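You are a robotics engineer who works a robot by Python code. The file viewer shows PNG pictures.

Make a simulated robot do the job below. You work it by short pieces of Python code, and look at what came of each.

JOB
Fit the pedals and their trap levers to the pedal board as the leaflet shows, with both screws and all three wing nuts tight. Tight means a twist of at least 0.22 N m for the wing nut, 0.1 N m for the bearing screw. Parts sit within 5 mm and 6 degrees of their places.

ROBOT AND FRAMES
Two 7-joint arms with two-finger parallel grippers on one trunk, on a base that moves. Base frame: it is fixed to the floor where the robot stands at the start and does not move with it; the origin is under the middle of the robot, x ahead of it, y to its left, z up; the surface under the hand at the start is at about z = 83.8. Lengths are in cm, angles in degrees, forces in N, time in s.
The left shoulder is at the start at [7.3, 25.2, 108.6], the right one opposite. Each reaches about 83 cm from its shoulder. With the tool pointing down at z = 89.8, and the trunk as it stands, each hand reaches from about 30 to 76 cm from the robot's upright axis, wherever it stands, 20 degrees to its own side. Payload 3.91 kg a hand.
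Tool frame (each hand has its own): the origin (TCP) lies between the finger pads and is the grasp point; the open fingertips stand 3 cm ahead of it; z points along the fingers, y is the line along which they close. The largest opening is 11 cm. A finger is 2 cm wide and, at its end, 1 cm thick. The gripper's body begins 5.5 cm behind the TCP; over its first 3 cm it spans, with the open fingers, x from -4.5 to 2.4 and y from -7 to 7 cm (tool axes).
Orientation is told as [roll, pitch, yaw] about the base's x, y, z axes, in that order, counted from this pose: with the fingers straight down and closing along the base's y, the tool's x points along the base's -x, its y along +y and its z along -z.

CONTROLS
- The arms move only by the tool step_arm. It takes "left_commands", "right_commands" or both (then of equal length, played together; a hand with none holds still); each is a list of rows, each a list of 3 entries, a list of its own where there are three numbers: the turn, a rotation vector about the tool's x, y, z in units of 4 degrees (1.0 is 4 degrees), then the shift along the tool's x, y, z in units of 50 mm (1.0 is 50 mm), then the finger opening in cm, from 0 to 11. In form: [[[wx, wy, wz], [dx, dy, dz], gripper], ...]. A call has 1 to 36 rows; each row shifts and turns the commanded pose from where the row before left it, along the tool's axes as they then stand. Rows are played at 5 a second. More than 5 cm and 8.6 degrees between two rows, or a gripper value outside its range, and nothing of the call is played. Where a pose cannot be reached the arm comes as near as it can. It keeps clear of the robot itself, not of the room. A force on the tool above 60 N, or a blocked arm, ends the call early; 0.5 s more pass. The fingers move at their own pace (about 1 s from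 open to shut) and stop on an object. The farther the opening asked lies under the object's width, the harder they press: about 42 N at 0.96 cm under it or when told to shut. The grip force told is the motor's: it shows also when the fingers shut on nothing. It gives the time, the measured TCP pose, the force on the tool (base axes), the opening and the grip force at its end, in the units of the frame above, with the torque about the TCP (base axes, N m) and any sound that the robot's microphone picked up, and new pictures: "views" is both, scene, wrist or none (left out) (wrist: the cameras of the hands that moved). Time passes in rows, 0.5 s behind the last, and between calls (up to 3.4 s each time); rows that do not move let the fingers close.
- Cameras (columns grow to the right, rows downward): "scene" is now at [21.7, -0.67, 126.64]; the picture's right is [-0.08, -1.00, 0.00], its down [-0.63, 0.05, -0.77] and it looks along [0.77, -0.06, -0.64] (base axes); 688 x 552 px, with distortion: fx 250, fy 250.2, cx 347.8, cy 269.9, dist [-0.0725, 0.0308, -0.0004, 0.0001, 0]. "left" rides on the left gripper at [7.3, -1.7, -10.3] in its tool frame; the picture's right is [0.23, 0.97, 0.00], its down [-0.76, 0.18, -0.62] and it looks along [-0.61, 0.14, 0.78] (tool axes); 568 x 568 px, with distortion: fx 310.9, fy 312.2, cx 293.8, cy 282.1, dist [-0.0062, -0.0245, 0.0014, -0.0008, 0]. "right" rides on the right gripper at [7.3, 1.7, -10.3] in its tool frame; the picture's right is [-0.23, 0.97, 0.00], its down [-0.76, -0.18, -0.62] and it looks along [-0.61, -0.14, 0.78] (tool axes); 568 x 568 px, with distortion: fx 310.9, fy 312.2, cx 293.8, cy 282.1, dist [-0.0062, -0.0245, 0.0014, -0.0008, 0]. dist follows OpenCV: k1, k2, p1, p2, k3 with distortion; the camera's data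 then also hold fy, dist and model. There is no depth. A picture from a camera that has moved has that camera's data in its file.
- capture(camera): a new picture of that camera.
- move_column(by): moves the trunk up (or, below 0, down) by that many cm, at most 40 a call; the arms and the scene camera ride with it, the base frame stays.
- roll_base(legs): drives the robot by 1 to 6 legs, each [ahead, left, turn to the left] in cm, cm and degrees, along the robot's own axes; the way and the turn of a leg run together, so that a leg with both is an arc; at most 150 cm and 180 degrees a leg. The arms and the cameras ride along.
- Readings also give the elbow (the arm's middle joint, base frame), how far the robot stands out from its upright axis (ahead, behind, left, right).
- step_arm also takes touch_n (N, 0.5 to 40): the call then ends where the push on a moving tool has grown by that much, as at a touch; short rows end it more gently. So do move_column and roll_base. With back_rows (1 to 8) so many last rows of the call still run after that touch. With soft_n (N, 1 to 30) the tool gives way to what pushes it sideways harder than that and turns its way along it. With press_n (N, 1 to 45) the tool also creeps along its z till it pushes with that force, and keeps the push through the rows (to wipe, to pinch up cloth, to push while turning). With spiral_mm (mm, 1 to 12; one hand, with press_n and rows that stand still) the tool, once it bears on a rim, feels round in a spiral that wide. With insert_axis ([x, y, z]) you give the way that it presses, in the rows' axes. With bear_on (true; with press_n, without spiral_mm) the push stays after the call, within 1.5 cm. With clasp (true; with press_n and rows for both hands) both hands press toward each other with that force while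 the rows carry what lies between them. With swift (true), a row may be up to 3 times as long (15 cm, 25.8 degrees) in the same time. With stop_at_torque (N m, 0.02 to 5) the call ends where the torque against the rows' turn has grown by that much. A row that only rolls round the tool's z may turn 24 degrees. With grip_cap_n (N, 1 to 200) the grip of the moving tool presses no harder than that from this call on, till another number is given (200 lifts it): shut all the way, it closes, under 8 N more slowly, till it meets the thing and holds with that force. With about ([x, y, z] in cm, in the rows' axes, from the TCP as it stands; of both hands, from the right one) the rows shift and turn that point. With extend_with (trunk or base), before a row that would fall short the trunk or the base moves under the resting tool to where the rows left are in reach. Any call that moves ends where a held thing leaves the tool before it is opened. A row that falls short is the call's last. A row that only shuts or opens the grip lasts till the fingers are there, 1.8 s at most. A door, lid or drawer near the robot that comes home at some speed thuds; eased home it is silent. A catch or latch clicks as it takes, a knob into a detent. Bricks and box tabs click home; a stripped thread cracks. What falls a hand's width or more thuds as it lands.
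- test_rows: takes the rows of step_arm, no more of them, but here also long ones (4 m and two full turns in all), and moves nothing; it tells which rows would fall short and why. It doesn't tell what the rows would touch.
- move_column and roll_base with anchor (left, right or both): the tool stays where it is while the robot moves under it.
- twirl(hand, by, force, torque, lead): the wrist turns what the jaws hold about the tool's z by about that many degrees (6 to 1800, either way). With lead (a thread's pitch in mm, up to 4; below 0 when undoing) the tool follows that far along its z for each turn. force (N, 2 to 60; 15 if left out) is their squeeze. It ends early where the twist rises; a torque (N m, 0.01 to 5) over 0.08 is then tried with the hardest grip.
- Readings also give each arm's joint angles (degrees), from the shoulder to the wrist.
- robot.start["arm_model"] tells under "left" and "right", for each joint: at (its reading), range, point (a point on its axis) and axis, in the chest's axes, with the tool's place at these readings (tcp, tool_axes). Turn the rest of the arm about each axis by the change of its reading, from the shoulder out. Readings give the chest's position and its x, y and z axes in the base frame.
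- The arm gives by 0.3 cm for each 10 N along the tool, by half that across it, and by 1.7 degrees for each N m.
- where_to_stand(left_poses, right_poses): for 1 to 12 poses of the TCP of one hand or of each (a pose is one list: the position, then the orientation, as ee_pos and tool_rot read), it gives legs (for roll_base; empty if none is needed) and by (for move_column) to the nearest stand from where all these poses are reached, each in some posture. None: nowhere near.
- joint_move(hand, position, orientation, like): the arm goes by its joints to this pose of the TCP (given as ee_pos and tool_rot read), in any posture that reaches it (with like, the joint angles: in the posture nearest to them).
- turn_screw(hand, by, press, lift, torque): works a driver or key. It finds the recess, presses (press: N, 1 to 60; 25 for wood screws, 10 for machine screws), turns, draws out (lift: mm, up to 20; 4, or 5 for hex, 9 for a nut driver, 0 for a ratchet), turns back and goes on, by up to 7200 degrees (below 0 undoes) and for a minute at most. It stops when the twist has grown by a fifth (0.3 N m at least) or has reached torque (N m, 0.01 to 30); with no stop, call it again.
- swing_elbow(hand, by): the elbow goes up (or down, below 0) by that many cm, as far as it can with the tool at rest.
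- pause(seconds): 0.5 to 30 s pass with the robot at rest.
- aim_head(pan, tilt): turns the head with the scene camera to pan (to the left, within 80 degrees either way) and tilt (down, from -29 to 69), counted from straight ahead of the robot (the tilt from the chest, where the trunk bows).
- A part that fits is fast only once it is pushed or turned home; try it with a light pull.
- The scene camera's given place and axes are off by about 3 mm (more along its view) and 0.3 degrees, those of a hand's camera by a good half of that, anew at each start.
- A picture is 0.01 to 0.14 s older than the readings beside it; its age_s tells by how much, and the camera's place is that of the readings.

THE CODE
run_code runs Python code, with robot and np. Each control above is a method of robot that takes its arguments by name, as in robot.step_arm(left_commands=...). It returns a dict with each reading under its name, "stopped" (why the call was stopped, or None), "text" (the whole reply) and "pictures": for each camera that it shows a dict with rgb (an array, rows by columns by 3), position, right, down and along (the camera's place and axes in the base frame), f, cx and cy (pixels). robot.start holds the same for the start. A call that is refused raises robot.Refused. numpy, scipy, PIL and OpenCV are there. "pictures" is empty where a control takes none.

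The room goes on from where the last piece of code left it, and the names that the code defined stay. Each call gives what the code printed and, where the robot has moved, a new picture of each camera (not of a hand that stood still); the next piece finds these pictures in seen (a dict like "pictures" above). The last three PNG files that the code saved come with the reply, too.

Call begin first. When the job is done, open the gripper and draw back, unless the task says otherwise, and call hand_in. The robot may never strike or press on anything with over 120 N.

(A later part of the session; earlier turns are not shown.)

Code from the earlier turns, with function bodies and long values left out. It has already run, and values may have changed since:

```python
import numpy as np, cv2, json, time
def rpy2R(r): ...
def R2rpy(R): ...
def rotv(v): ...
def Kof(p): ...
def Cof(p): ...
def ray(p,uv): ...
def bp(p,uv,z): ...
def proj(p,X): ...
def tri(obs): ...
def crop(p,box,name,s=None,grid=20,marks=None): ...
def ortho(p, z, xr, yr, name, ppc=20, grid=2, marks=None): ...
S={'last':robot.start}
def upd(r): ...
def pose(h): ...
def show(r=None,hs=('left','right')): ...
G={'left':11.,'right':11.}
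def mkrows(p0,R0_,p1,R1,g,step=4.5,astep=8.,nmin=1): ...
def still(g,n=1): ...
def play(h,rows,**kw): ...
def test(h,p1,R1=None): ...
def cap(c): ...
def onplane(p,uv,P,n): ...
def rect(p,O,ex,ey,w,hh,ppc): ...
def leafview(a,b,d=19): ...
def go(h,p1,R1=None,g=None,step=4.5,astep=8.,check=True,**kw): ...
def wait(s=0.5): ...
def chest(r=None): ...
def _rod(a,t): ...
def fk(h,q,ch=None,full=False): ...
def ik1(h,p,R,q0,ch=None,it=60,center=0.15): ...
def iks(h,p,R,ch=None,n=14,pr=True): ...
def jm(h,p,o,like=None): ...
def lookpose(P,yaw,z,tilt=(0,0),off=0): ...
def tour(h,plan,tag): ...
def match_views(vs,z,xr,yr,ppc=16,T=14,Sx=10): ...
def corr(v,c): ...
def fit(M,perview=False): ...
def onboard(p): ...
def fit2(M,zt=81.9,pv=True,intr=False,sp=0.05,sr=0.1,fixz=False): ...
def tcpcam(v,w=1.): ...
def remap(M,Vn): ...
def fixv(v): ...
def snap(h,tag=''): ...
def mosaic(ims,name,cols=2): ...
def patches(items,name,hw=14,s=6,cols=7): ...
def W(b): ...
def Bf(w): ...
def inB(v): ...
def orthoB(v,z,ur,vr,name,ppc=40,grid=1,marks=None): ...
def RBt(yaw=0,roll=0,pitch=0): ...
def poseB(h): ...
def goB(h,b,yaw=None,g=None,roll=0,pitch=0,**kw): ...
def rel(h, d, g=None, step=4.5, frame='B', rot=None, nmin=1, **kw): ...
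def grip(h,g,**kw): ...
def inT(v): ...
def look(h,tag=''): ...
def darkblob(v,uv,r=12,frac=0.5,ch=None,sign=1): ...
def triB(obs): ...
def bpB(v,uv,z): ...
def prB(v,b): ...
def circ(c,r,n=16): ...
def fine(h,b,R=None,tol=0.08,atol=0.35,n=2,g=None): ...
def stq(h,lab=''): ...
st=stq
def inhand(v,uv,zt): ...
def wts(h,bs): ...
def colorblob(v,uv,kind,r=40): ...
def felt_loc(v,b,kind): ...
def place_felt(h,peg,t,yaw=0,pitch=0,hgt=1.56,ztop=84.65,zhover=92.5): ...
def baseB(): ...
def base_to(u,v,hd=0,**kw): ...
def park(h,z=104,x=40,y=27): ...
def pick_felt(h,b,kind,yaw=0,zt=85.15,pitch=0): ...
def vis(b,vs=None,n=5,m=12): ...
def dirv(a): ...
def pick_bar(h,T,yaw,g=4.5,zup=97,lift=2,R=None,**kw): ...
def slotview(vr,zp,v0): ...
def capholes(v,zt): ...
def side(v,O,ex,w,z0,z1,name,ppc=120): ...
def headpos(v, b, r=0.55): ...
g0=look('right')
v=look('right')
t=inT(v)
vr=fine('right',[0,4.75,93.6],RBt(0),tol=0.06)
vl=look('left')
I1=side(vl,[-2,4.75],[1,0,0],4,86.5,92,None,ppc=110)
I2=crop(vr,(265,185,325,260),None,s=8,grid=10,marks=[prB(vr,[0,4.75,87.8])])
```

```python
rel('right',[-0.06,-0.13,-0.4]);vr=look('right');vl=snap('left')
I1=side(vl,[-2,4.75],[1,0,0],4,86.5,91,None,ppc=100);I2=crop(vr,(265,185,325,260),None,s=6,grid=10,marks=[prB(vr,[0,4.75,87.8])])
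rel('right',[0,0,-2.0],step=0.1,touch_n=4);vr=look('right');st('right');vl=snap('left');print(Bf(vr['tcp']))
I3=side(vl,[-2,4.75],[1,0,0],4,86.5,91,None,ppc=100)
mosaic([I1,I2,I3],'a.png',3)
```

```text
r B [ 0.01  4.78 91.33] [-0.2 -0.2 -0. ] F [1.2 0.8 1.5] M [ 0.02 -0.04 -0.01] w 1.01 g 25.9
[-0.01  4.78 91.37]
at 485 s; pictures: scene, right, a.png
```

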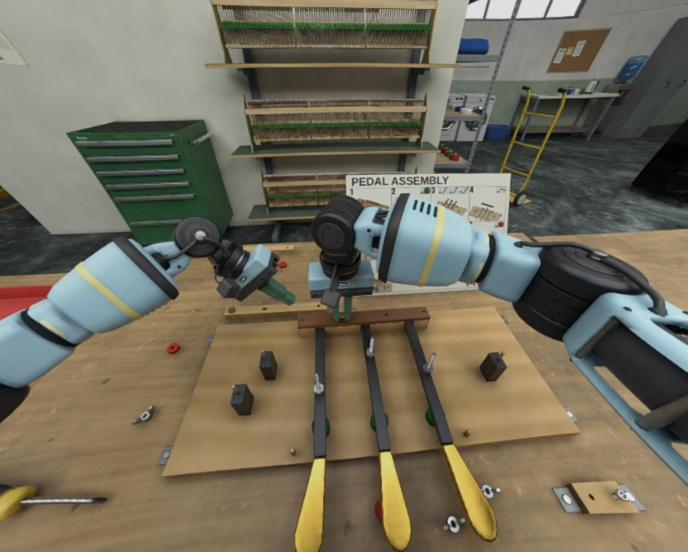

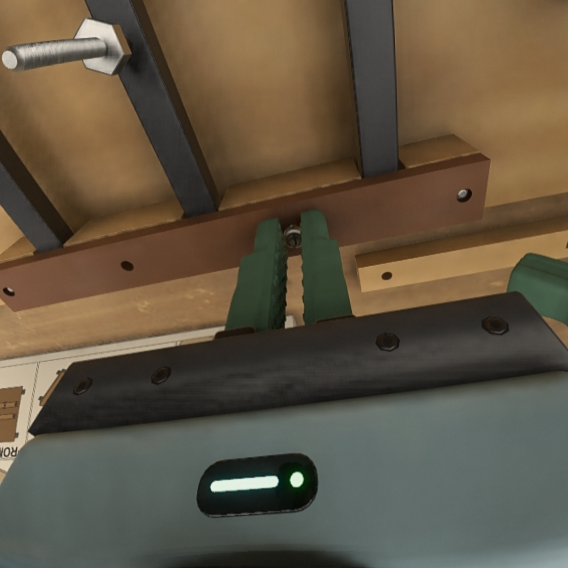

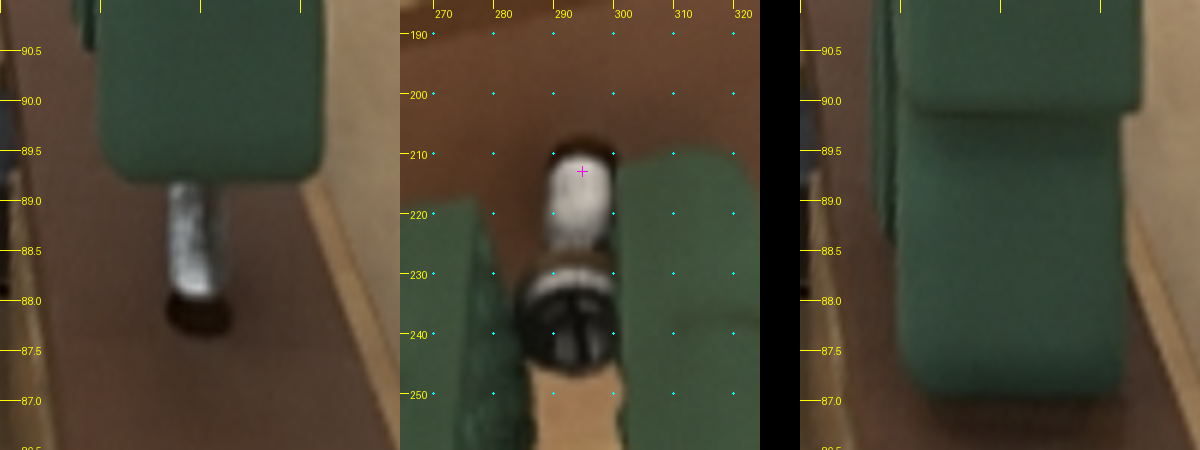

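```python
rel('left',[0,3,0])
rel('right',[0,0,-0.3],step=0.06,touch_n=3.5);vr=look('right');st('right');print(Bf(vr['tcp']),S['last']['right_joint angles'])
r=upd(robot.twirl(hand='right',by=540,force=20,torque=0.1,lead=1.0));st('right');print(S['last']['right_joint angles']);G['right']=r['right_grip_width']
vr=look('right');vl=snap('left');print(Bf(vr['tcp']))
I1=side(vl,[-2,4.75],[1,0,0],4,86.5,91,None,ppc=100);I2=crop(vr,(265,195,325,260),None,s=7,grid=10,marks=[prB(vr,[0,4.75,87.8]),prB(vr,[0,4.75,88.8])])
mosaic([I1,I2],'a.png',2)
```

```text
STOP stopped in row 5 (right hand): the force on the tool changed by as much as was asked; the commanded pose now lies on the row's line, as far along as the tool got
 r B [ 0.02  4.78 91.33] [ 0.   0.1 -0. ] F [ 1.4 -0.7 -0.2] M [-0.    0.03  0.  ] w 1.01 g 26.3
[-0.05  4.73 91.31] [113.0, 11.9, -83.9, 78.5, 83.7, -93.8, 66.3]
 r B [ 0.02  4.69 91.19] [-0.2  0.1 -0.6] F [0.3 0.5 0.8] M [-0.01  0.03  0.01] w 1.79 g 0.1
    ['fingers rolled: 540.0', 'strokes: 5']
[93.2, 3.8, -53.0, 78.1, 54.5, -115.1, 58.3]
[-0.    4.77 91.15]
at 522 s; pictures: scene, right, left, a.png
```

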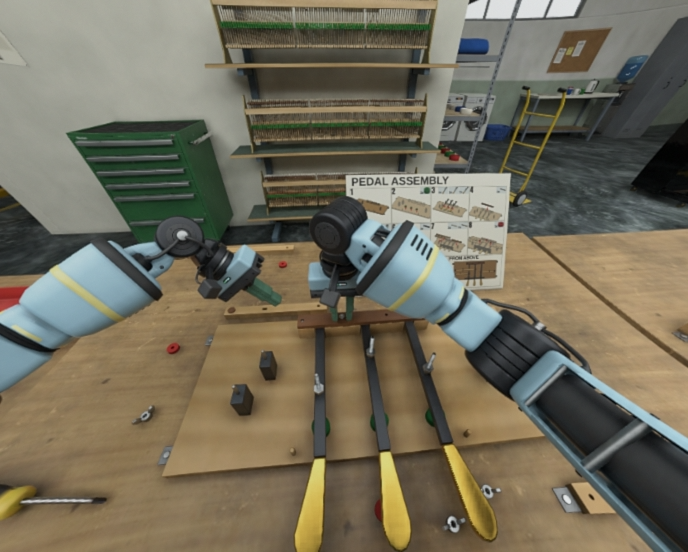

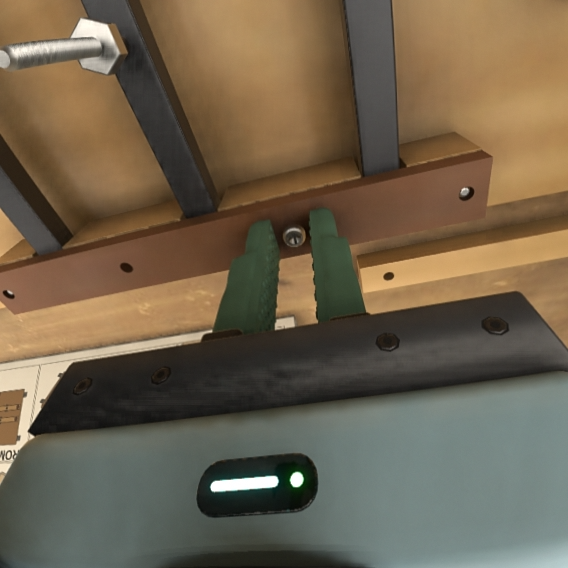

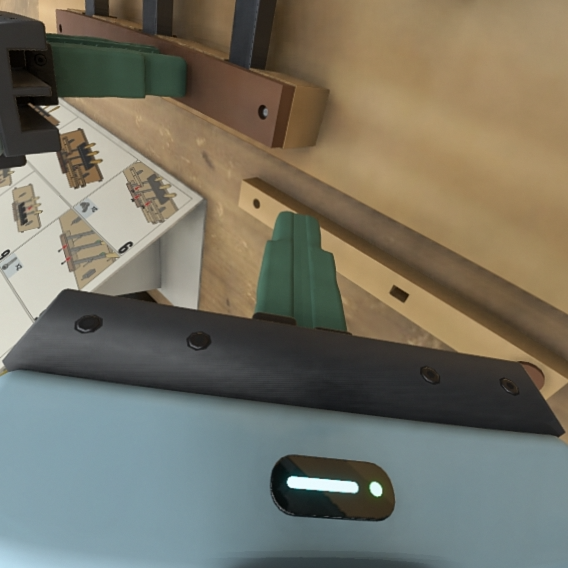

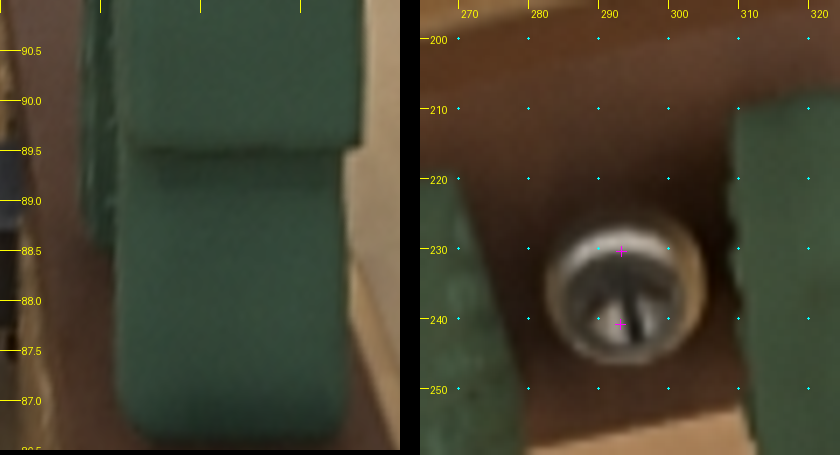

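```python
print('elbow',Bf(S['last']['right_elbow']))
rel('right',[0,0,4],step=1.5)
r=upd(robot.swing_elbow(hand='right',by=14));print('elbow',Bf(r['right_elbow']),r['right_joint angles'],r['stopped'])
goB('left',[4,13,90.5],0,roll=-52,step=2);vl=look('left');print(Bf(vl['position']))
side(vl,[-1.5,4.75],[1,0,0],3,87,90,'a.png',ppc=180)
```

```text
elbow [-17.01 -18.17  98.82]
elbow [-15.58 -21.74 116.45] [127.9, 11.2, -99.4, 77.9, 100.6, -84.9, 66.1] None
[-3.38 20.02 98.27]
at 526 s; pictures: scene, right, left, a.png
```

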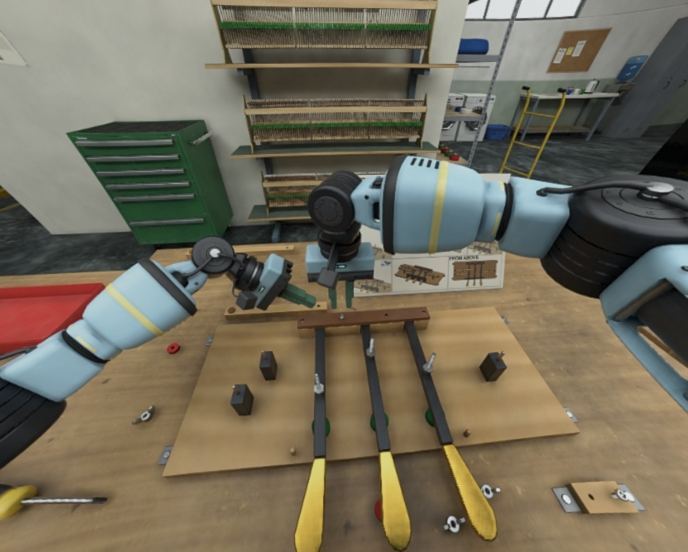

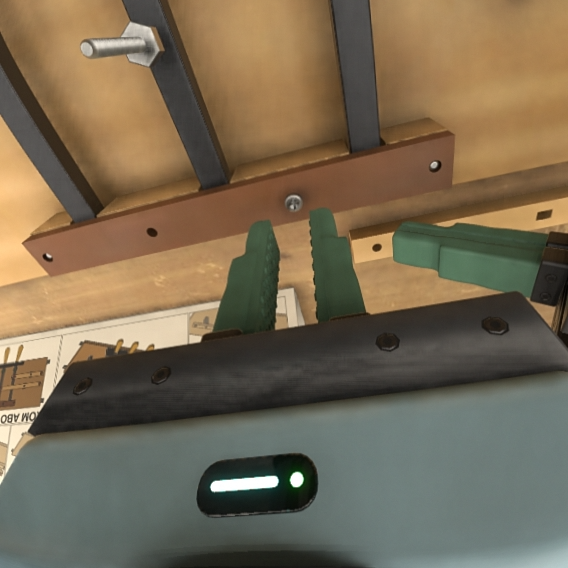

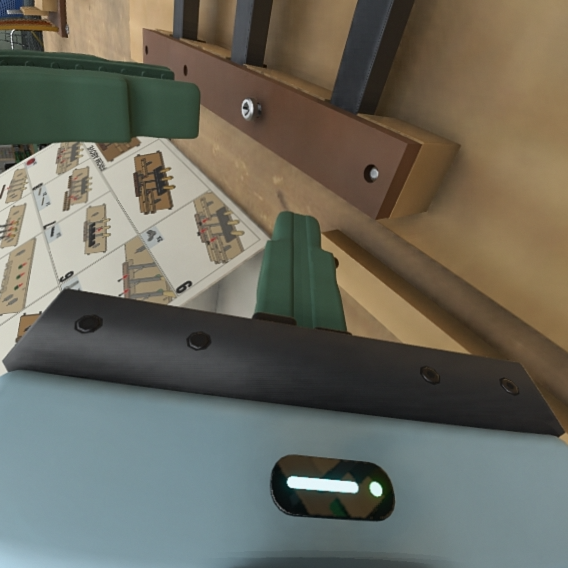

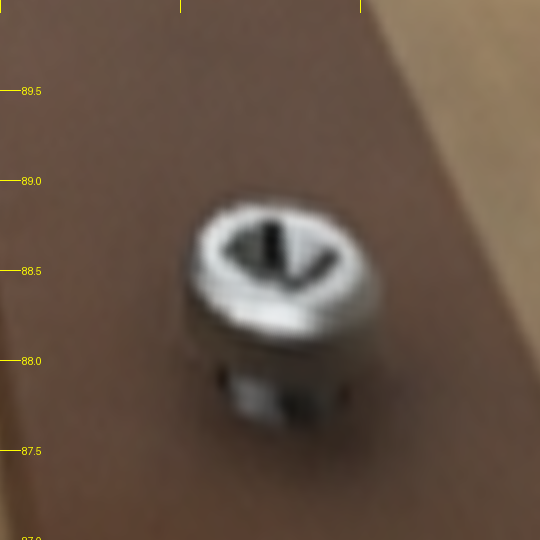

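```python
goB('left',[4,20.5,91.5],0,roll=-58,step=2.5);vl0=look('left')
def tw(h,by,force,torque,lead):
    r=upd(robot.twirl(hand=h,by=by,force=force,torque=torque,lead=lead));G[h]=r[h+'_grip_width'];st(h,'twirl');print('   elbow',Bf(r[h+'_elbow']),r[h+'_joint angles'],r['stopped']);return r
def elbow_up(h,z=114):
    dz=z-S['last'][h+'_elbow'][2]
    if dz>2: r=upd(robot.swing_elbow(hand=h,by=float(dz)))
goB('right',[0,4.75,91.6],0,step=1.5);vr=fine('right',[0,4.75,91.1],RBt(0),tol=0.06);print(Bf(vr['tcp']),Bf(S['last']['right_elbow']))
tw('right',360,20,0.07,1.0)
rel('right',[0,0,4],step=1.5);elbow_up('right');vl=look('left')
mosaic([side(o,[-1.5,4.75],[1,0,0],3,87,89.5,None,ppc=160) for o in(vl0,vl)],'a.png')
```

```text
[-0.09  4.81 91.04] [-14.98 -21.73 114.19]
twirl r B [ 0.09  4.75 90.95] [   0.3   -0.2 -179.9] F [-0.6 -0.4  0.2] M [ 0.01 -0.01  0.  ] w 1.78 g 0.0
    ['fingers rolled: 360.0', 'strokes: 6']
   elbow [-15.62 -21.51 105.63] [106.9, 10.6, -75.5, 77.9, 76.1, -99.5, -115.4] None
at 568 s; pictures: scene, right, left, a.png
```

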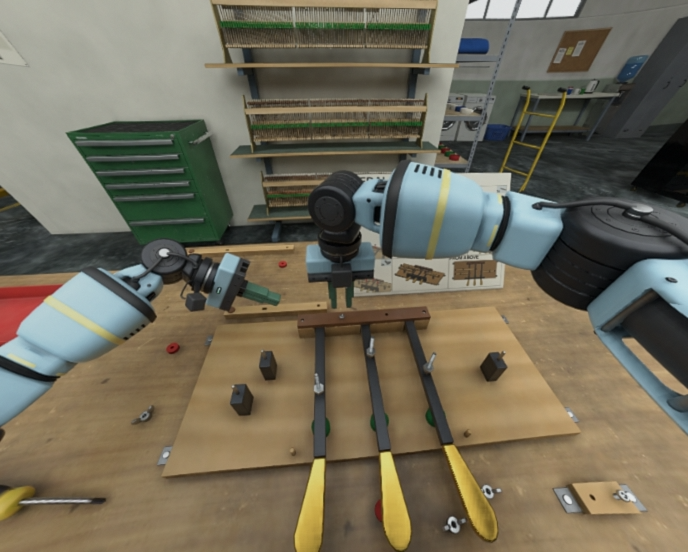

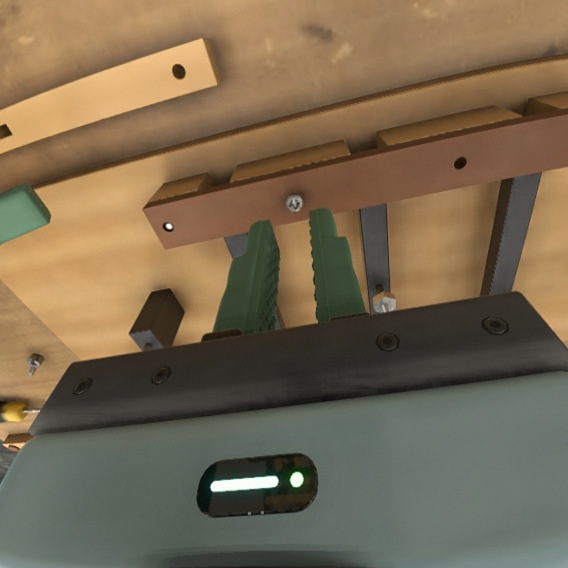

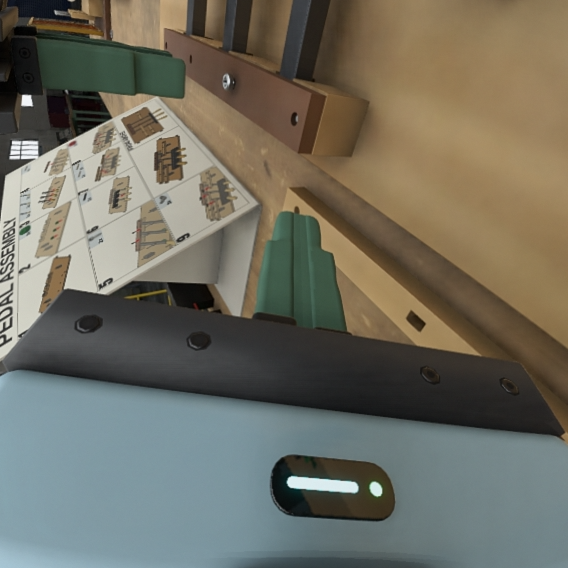

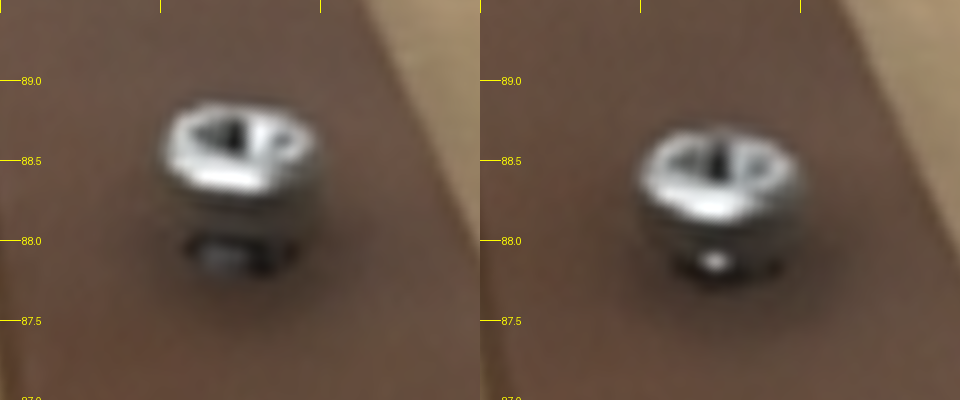

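```python
goB('right',[0,4.75,92],180,step=1.5);vr=fine('right',[0,4.75,91.3],RBt(180),tol=0.06)
rel('right',[0,0,-0.9],step=0.05,touch_n=3.5);vr=look('right');st('right');print(Bf(vr['tcp']))
```

```text
STOP stopped in row 10 (right hand): the force on the tool changed by as much as was asked; the commanded pose now lies on the row's line, as far along as the tool got
 r B [-0.04  4.65 90.99] [  -0.2   -0.1 -179.9] F [-0.3  0.7  0.6] M [-0.03 -0.03  0.01] w 1.78 g 0.2
[-0.06  4.62 90.99]
at 575 s; pictures: scene, right
```

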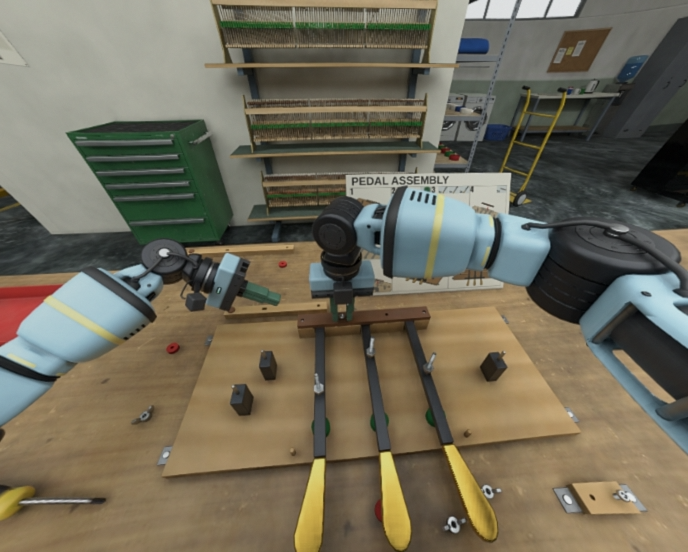

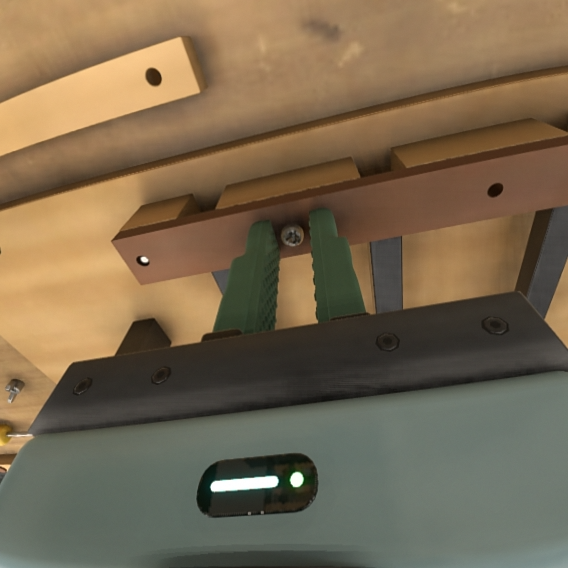

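```python
def mz(h,n=8):
    r=play(h,still(G[h],n)); return r[h+'_moment'][2]
def roll_rows(deg,g,step=8.,adv=0.):
    n=int(np.ceil(abs(deg)/step-1e-9)); return [[[0,0,deg/n/4],[0,0,adv/n/5],float(g)] for _ in range(n)]
def yawB(h): return poseB(h)[1][2]
rel('right',[0.05,0.1,0.12]);vr=look('right');print(Bf(vr['tcp']))
grip('right',0,grip_cap_n=200);wait();st('right','grip')
for k in range(6):
    y0=yawB('right');r=play('right',roll_rows(40,0,step=5),stop_at_torque=0.1);s_=r['stopped'];w=wait(1.0);st('right',k)
    if s_: break
```

```text
[ 0.15  4.78 91.12]
grip r B [ 0.13  4.78 91.01] [  -0.1    0.  -179.9] F [ 0.  -1.3 -0.1] M [-0.03  0.06  0.03] w 0.93 g 41.5
0 r B [ 0.11  4.75 91.  ] [ -0.1   0.  140. ] F [-0.2 -3.2 -0.2] M [-0.07  0.01 -0.03] w 0.93 g 42.0
1 r B [ 0.18  4.65 91.11] [-0.1 -0.1 99.9] F [-0.5 -3.1 -0.1] M [-0.1   0.05 -0.05] w 0.93 g 42.5
2 r B [ 0.17  4.68 91.1 ] [ 0.   0.2 59.8] F [ 0.3 -2.9 -1.1] M [-0.02  0.05  0.03] w 0.92 g 41.8
3 r B [ 0.15  4.7  91.09] [-0.2 -0.1 19.9] F [-2.2  0.1 -0.4] M [-0.05  0.07  0.  ] w 0.93 g 41.7
4 r B [ 0.08  4.78 91.07] [  0.1   0.  -20. ] F [-0.2 -0.7 -3.4] M [ 0.01  0.02 -0.02] w 0.92 g 41.8
5 r B [ 0.1   4.79 91.07] [ -0.1   0.3 -59.6] F [-0.9  0.2 -3.1] M [0.04 0.06 0.02] w 0.92 g 42.2
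at 595 s; pictures: scene, right
```

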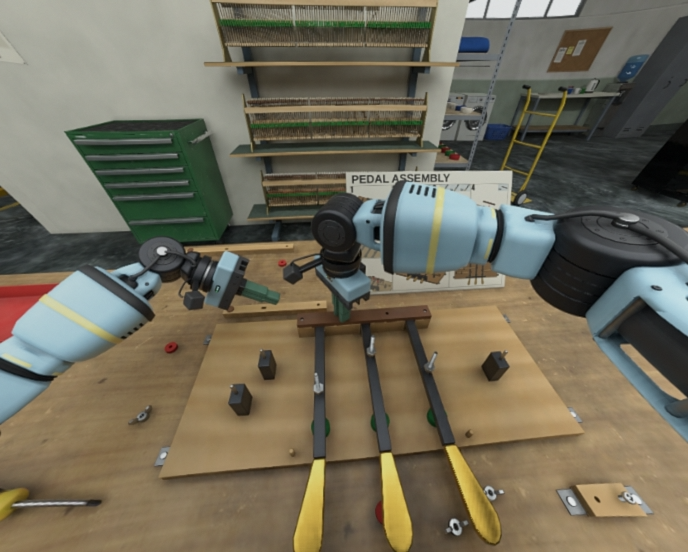

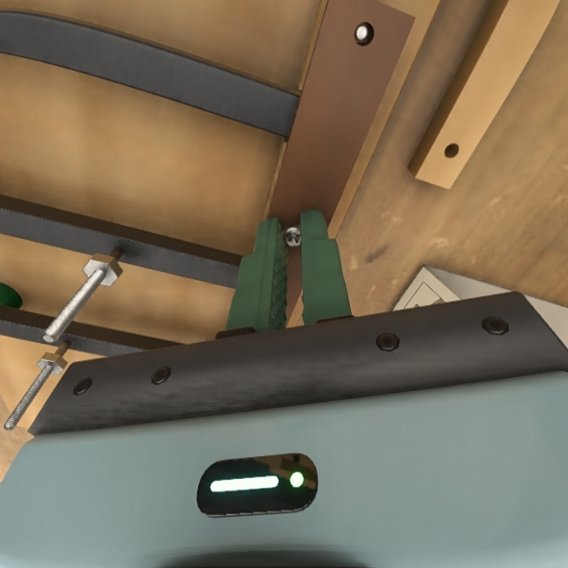

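```python
def stroke_back(h,deg,w):
    grip(h,w);play(h,roll_rows(-deg,w,step=20));elbow_up(h,112)
def torque_now(h,n=4):
    return np.mean([wait(0.5)[h+'_moment'][2] for k in range(n)])
stroke_back('right',210,2.0);vr=look('right');print(Bf(vr['tcp']),yawB('right'),S['last']['right_joint angles'])
vr=fine('right',[0.06,4.75,91.05],None,tol=0.07);print(Bf(vr['tcp']))
grip('right',0);wait();st('right','grip')
for k in range(7):
    r=play('right',roll_rows(30,0,step=3),stop_at_torque=0.09);s_=r['stopped'];w=wait(1.0);st('right',k)
    if s_ or w['right_moment'][2]>0.08: break
print(torque_now('right'))
```

```text
[ 0.02  4.82 91.14] 150.17 [121.0, 12.1, -93.5, 78.8, 92.4, -87.0, -83.5]
[ 0.1   4.8  91.06]
grip r B [ 0.05  4.84 91.09] [ -0.1  -0.2 150.2] F [-1.7 -0.4  0.4] M [-0.01  0.01  0.  ] w 0.95 g 41.7
0 r B [ 0.01  4.67 90.94] [ -0.2  -0.1 120. ] F [-0.2  0.1 -0.6] M [0.01 0.05 0.01] w 0.94 g 42.5
STOP stopped in row 3 (right hand): the torque grew by the amount asked; the commanded pose is now the measured one
1 r B [ 0.01  4.67 90.94] [  0.    0.1 115.2] F [ 0.  -0.4  0.6] M [0.02 0.04 0.03] w 0.94 g 42.1
-0.0025
at 611 s; pictures: scene, right
```

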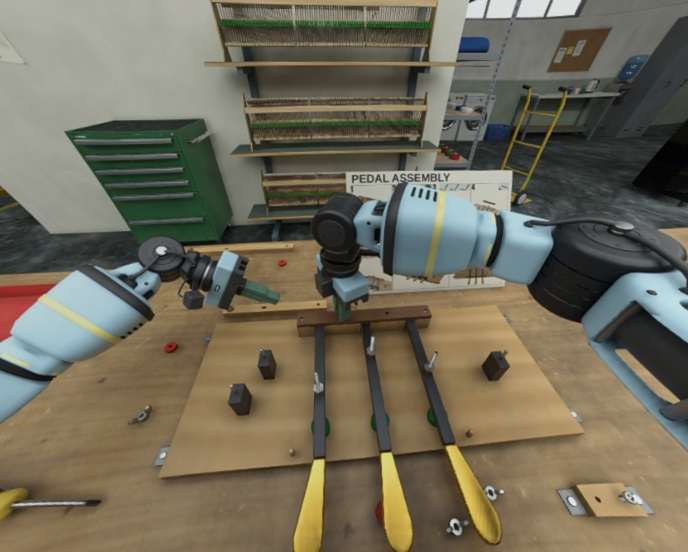

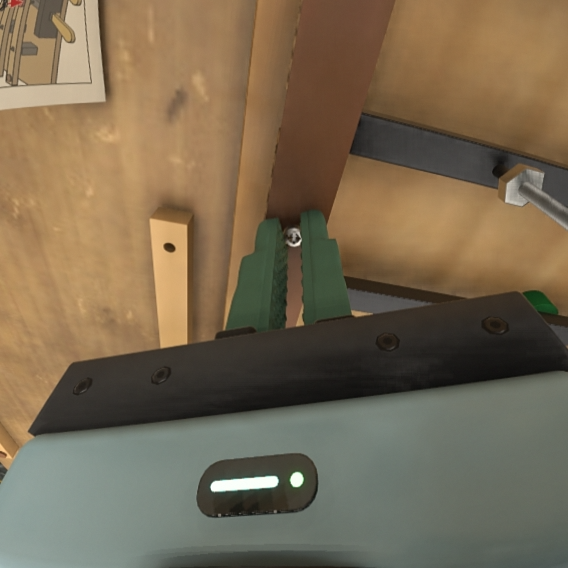

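```python
def tighten(h,target,step=3,nmax=25,show_every=1):
    out=[]
    for k in range(nmax):
        r=play(h,roll_rows(step,0,step=step)); m0=r[h+'_moment'][2]; m=np.mean([m0,wait(0.5)[h+'_moment'][2],wait(0.5)[h+'_moment'][2]])
        out.append((round(yawB(h),1),round(m0,2),round(float(m),3)))
        if m>=target or r['stopped']: break
    print([(float(a),float(b),c) for a,b,c in out]);st(h);return m
g_a=snap('right')
m=tighten('right',0.16,step=3,nmax=12)
g_b=snap('right');mosaic([crop(o,(275,220,312,255),None,s=10,grid=0) for o in(g_a,g_b)],'a.png')
```

```text
[(112.1, 0.1, 0.03), (109.2, 0.04, 0.013), (106.2, 0.03, 0.02), (103.2, -0.01, -0.013), (100.3, 0.08, 0.027), (97.2, 0.1, 0.033), (94.2, 0.03, 0.003), (91.2, 0.15, 0.047), (88.2, 0.09, 0.05), (85.2, 0.08, 0.023), (82.2, 0.11, 0.053), (79.2, 0.09, 0.043)]
 r B [-0.01  4.68 90.94] [ 0.   0.  79.2] F [-0.1  0.2 -0.2] M [-0.03 -0.02  0.01] w 0.94 g 41.5
at 628 s; pictures: scene, right, a.png
```

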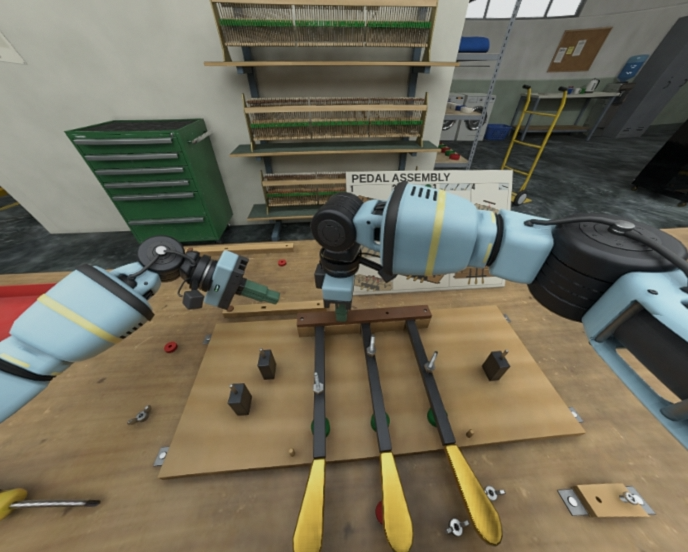

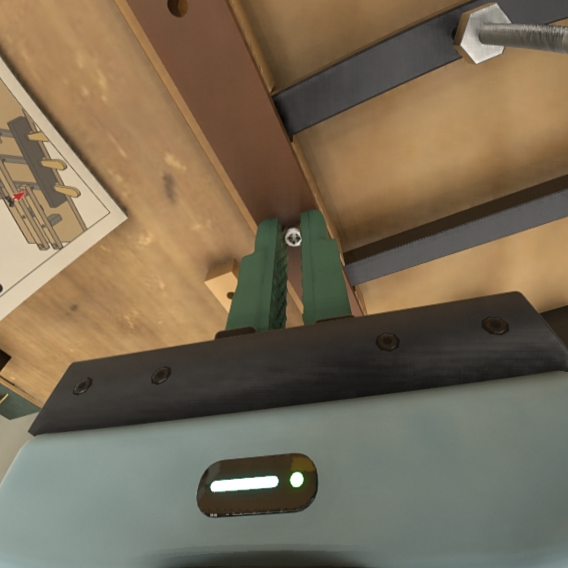

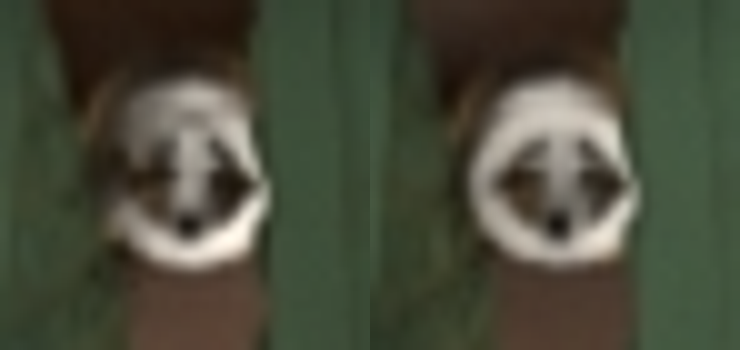

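```python
for k in range(3):
    y0=yawB('right');r=play('right',roll_rows(30,0,step=2),stop_at_torque=0.2);st('right',k);print('turned',y0-yawB('right'))
    if r['stopped']: break
g_c=look('right');mosaic([crop(o,(275,220,312,255),None,s=10,grid=0) for o in(g_b,g_c)],'a.png')
```

```text
0 r B [-0.02  4.69 90.94] [-0.1  0.  49.4] F [-0.4 -0.2 -0.5] M [ 0.   -0.05  0.1 ] w 0.94 g 42.0
turned 29.79999999999999
1 r B [-0.03  4.7  90.94] [ 0.   0.1 18.9] F [-2.9 -0.5 -0.8] M [0.03 0.03 0.05] w 0.94 g 42.5
turned 30.499999999999996
2 r B [-0.03  4.71 90.94] [  0.    0.1 -11. ] F [-0.7  0.1 -1.2] M [0.05 0.   0.04] w 0.94 g 42.1
turned 29.899999999999995
at 641 s; pictures: scene, right, a.png
```

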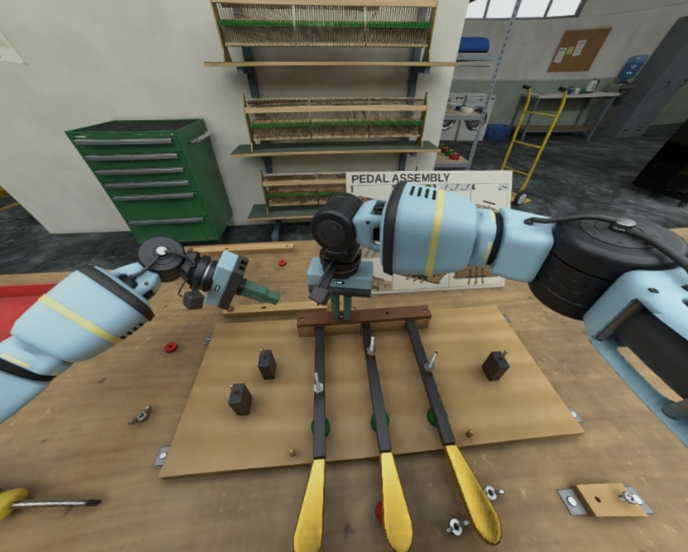

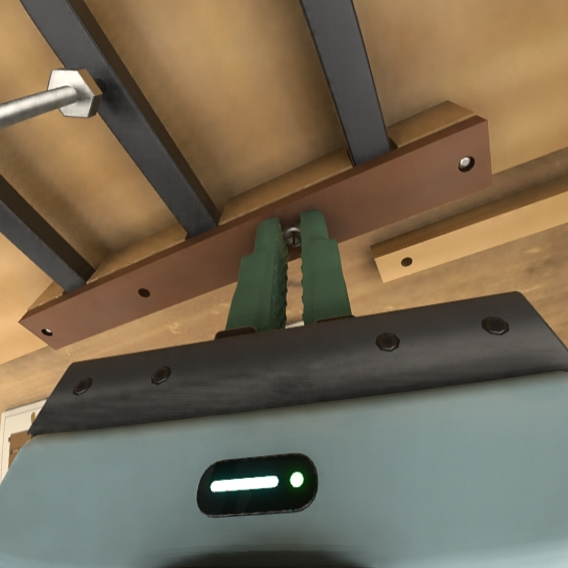

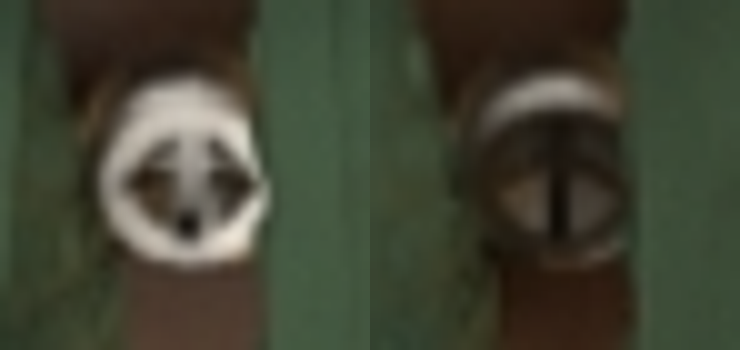

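```python
y0=yawB('right');r=play('right',roll_rows(40,0,step=2),stop_at_torque=0.2);st('right');print('turned',y0-yawB('right'))
g_d=look('right')
grip('right',2.0);rel('right',[0,0,4],step=1.5);play('right',roll_rows(-200,2.0,step=20));elbow_up('right',116);vl2=look('left')
mosaic([crop(o,(275,220,312,255),None,s=10,grid=0) for o in(g_c,g_d)]+[side(o,[-1.5,4.75],[1,0,0],3,87,89.5,None,ppc=160) for o in(vl,vl2)],'a.png')
```

```text
r B [ 0.04  4.69 91.01] [  0.    0.  -50.6] F [0.  1.  0.5] M [ 0.01 -0.07  0.04] w 0.94 g 41.8
turned 39.499999999999986
at 653 s; pictures: scene, right, a.png
```

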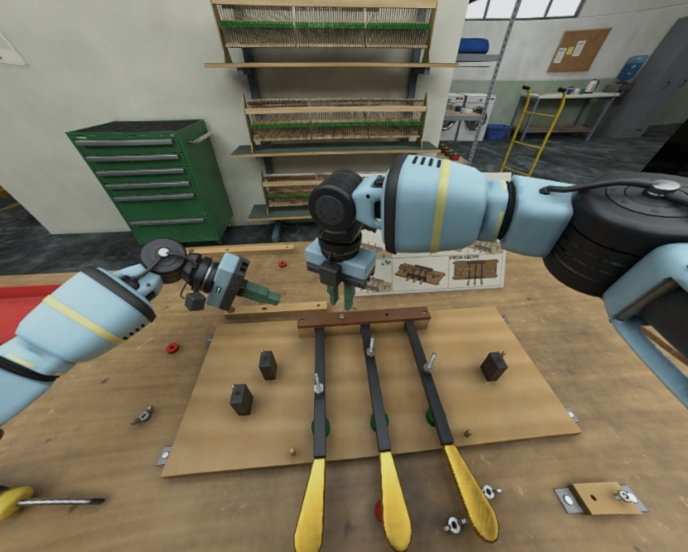

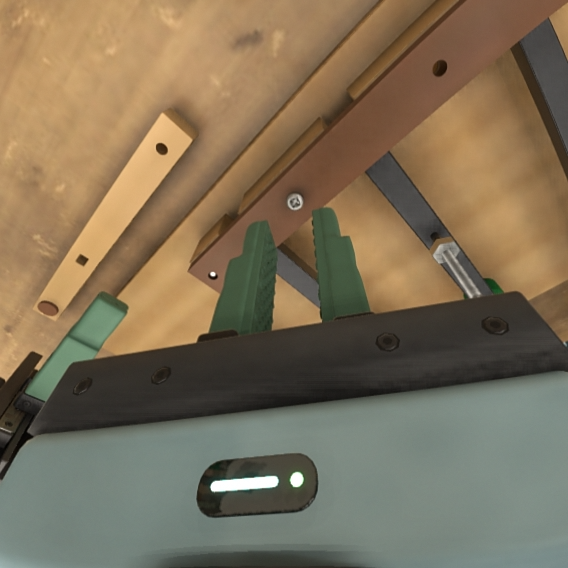

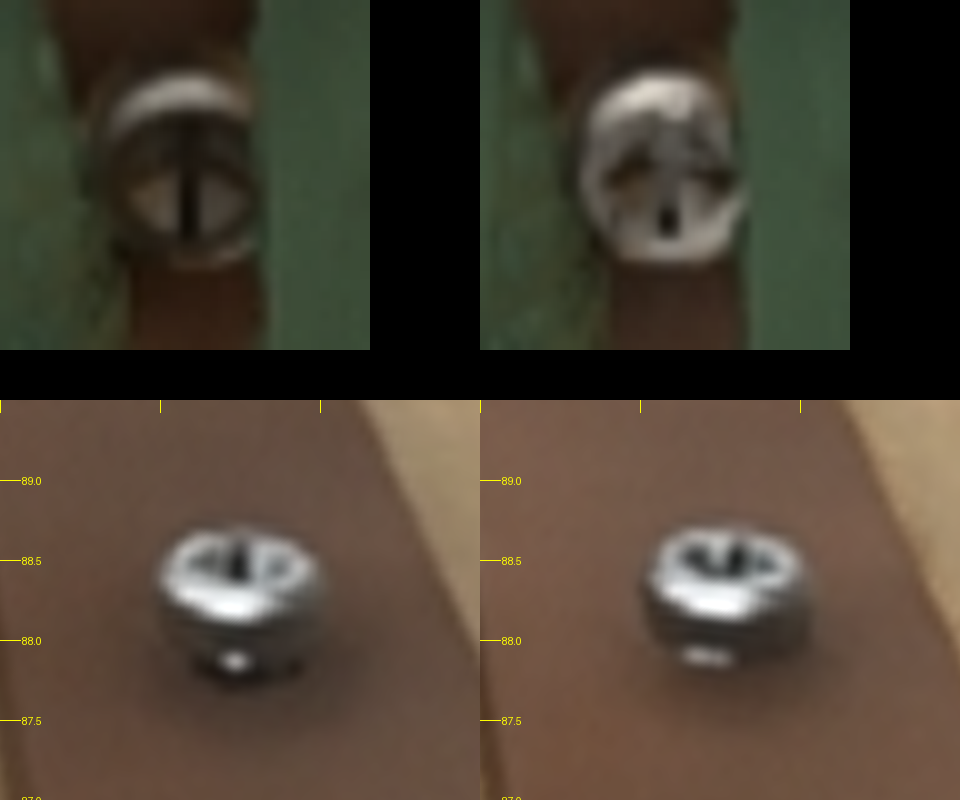

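```python
LOG=[]
def upd(r):
    S['last']=r
    ex=[l for l in r['text'].split('\n') if not l.startswith(('time_s','left_','right_','trunk','robot x','stands','chest','head','right joints allow','left joints allow','stopped in','fingers rolled','strokes','the right tool went','the left tool went'))]
    if ex: LOG.append((r['time_s'],ex)); print('  NOTE',r['time_s'],ex)
    return r
goB('right',[0.03,4.72,92],150,step=1.5);vr=fine('right',[0.03,4.72,91.12],RBt(150),tol=0.06,n=3);print(Bf(vr['tcp']))
grip('right',0);wait();st('right','grip')
for k in range(3):
    y0=yawB('right');r=play('right',roll_rows(35,0,step=2.5),stop_at_torque=0.15);st('right',k);print('turned',y0-yawB('right'))
    if r['stopped']: break
```

```text
[-0.06  4.77 91.16]
grip r B [ 0.04  4.81 91.17] [ -0.1   0.1 149.9] F [1.  1.5 0.5] M [ 0.01 -0.01  0.  ] w 0.95 g 41.5
0 r B [-0.02  4.95 91.17] [ -0.2   0.  114.9] F [ 0.1  0.8 -0.1] M [-0.01 -0.03 -0.02] w 0.95 g 41.8
turned 35.0
1 r B [-0.01  4.93 91.16] [-0.2 -0.4 80.3] F [4.1 3.5 0. ] M [ 0.04 -0.02  0.01] w 0.95 g 41.7
turned 34.60000000000002
2 r B [-0.01  4.93 91.15] [ 0.1 -0.2 45.3] F [3.3 0.3 0.2] M [ 0.07 -0.04  0.04] w 0.95 g 41.7
turned 34.99999999999997
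at 667 s; pictures: scene, right
```

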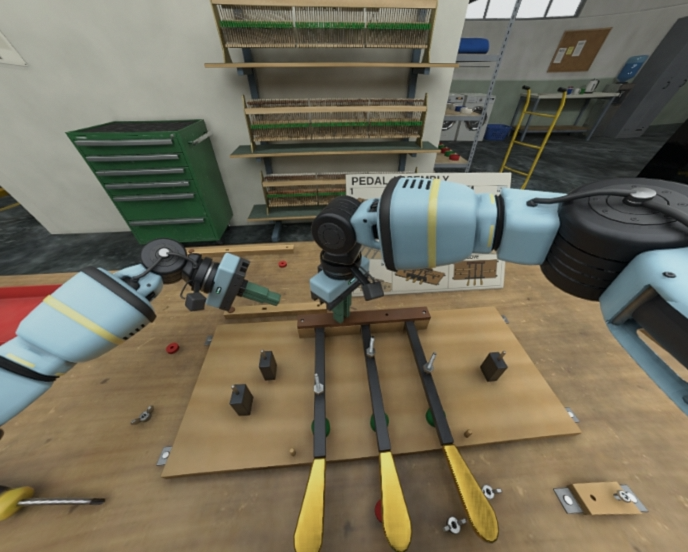

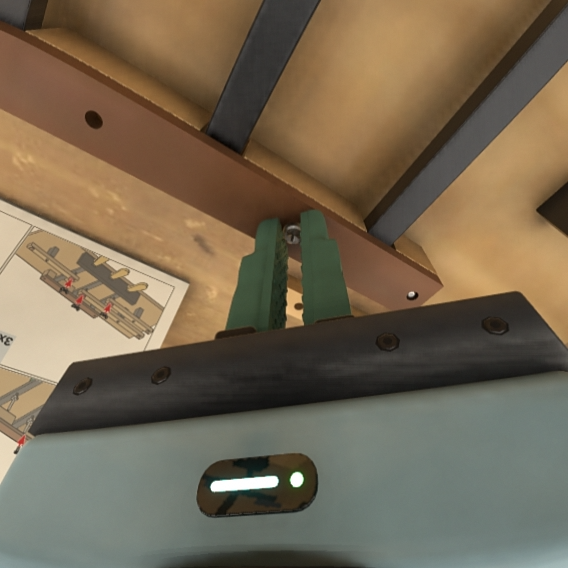

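```python
for k in range(3):
    y0=yawB('right');r=play('right',roll_rows(35,0,step=2.5),stop_at_torque=0.15);st('right',k);print('turned',y0-yawB('right'))
    if r['stopped']: break
g_e=look('right');vl3=snap('left')
mosaic([crop(g_e,(275,215,312,255),None,s=10,grid=0),side(vl3,[-1.5,4.75],[1,0,0],3,87,89.5,None,ppc=160)],'a.png')
```

```text
0 r B [ 0.    4.92 91.14] [ 0.2 -0.2 10. ] F [ 2.8 -0.2  0.6] M [ 0.02 -0.05  0.01] w 0.96 g 42.0
turned 35.30000000000001
1 r B [ 0.01  4.92 91.13] [  0.1   0.3 -25. ] F [ 2.  -0.4  0.6] M [ 0.   -0.05  0.02] w 0.96 g 41.6
turned 35.0
2 r B [-0.02  4.91 91.12] [  0.3   0.1 -60.2] F [ 3.1  0.  -0.1] M [-0.02 -0.    0.  ] w 0.95 g 42.6
turned 35.2
at 677 s; pictures: scene, right, a.png
```

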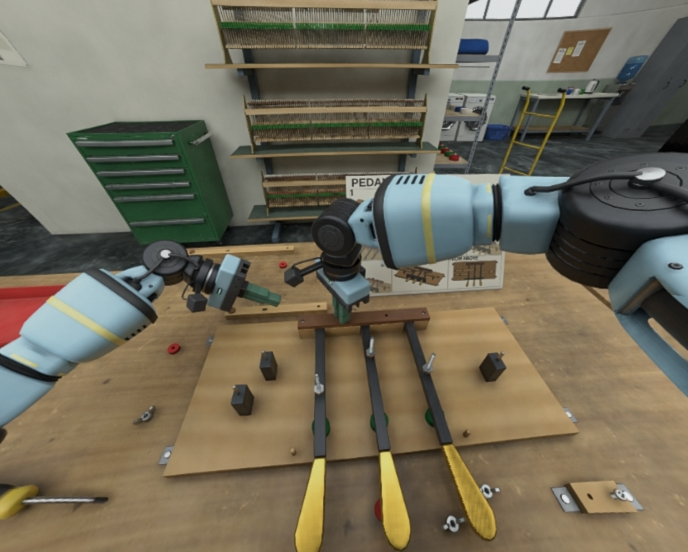

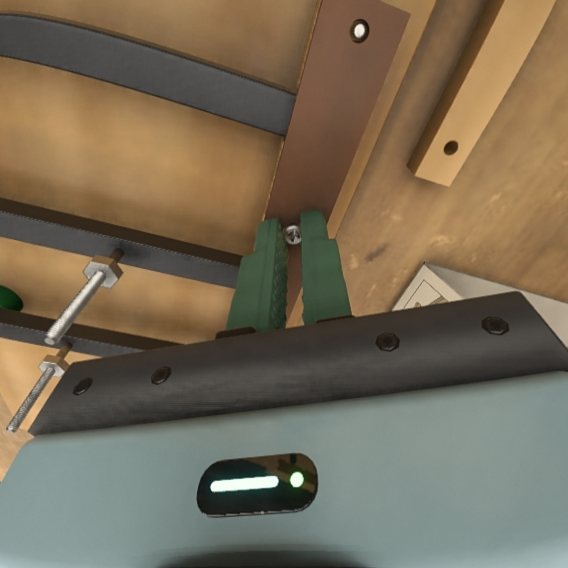

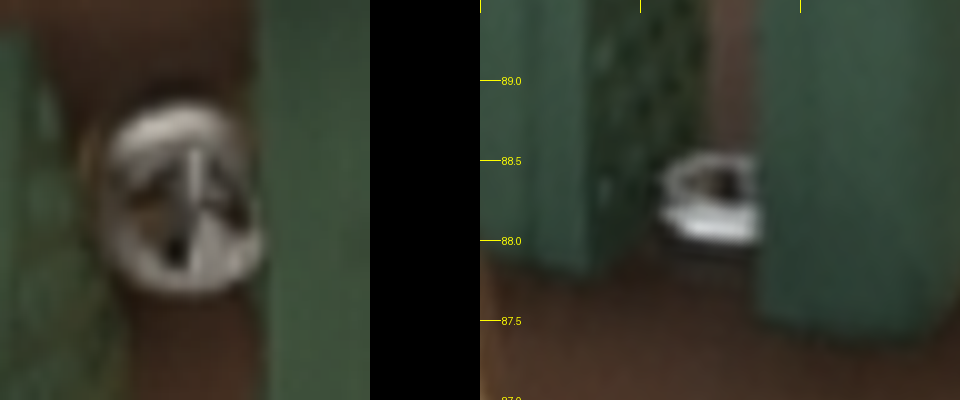

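```python
grip('right',2.0);rel('right',[0,0,5],step=1.5);play('right',roll_rows(-150,2.0,step=20))
goB('right',[-2,-12,100],90)
goB('left',[0,22,101],0,roll=0)
goB('left',[-1,20,101],140);goB('left',[-1,20,101],265);print(S['last']['left_joint angles'])
print(test('left',W([-1,12,99]),RBt(265,0,-68)))
```

```text
off left [-0.32 -0.03 -0.21] 0.3
[130.5, 28.5, -90.2, 89.7, -80.2, 95.1, 146.9]
every row is in reach
at 692 s; pictures: scene, right, left
```

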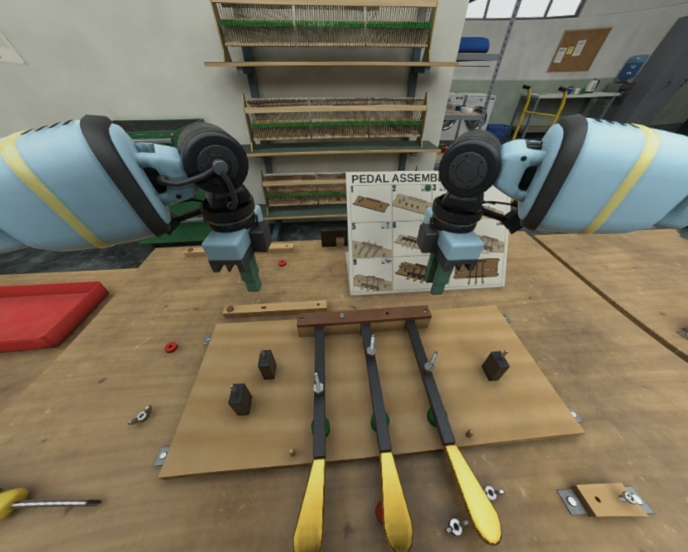

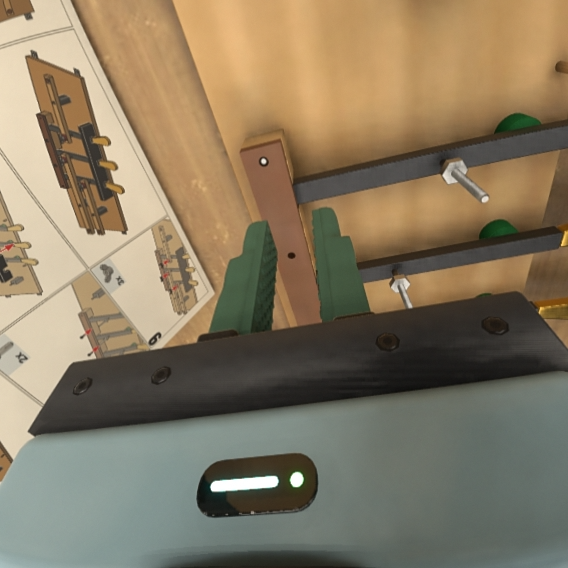

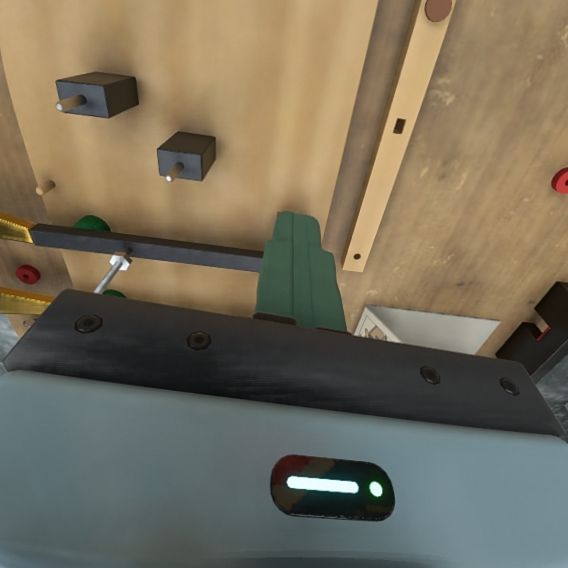

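```python
goB('left',[1.5,12,101],270,pitch=-68,astep=6);print('elbow',Bf(S['last']['left_elbow']))
goB('left',[1.5,7.5,94.8],270,pitch=-68,step=2);vl=look('left');print(Bf(vl['position']),'elbow',Bf(S['last']['left_elbow']))
side(vl,[-1.5,4.75],[1,0,0],3,87,89,'a.png',ppc=260)
```

```text
elbow [-20.84  49.39 102.68]
[-0.21 19.6  91.91] elbow [-20.54  46.51  99.68]
at 697 s; pictures: scene, left, a.png
```

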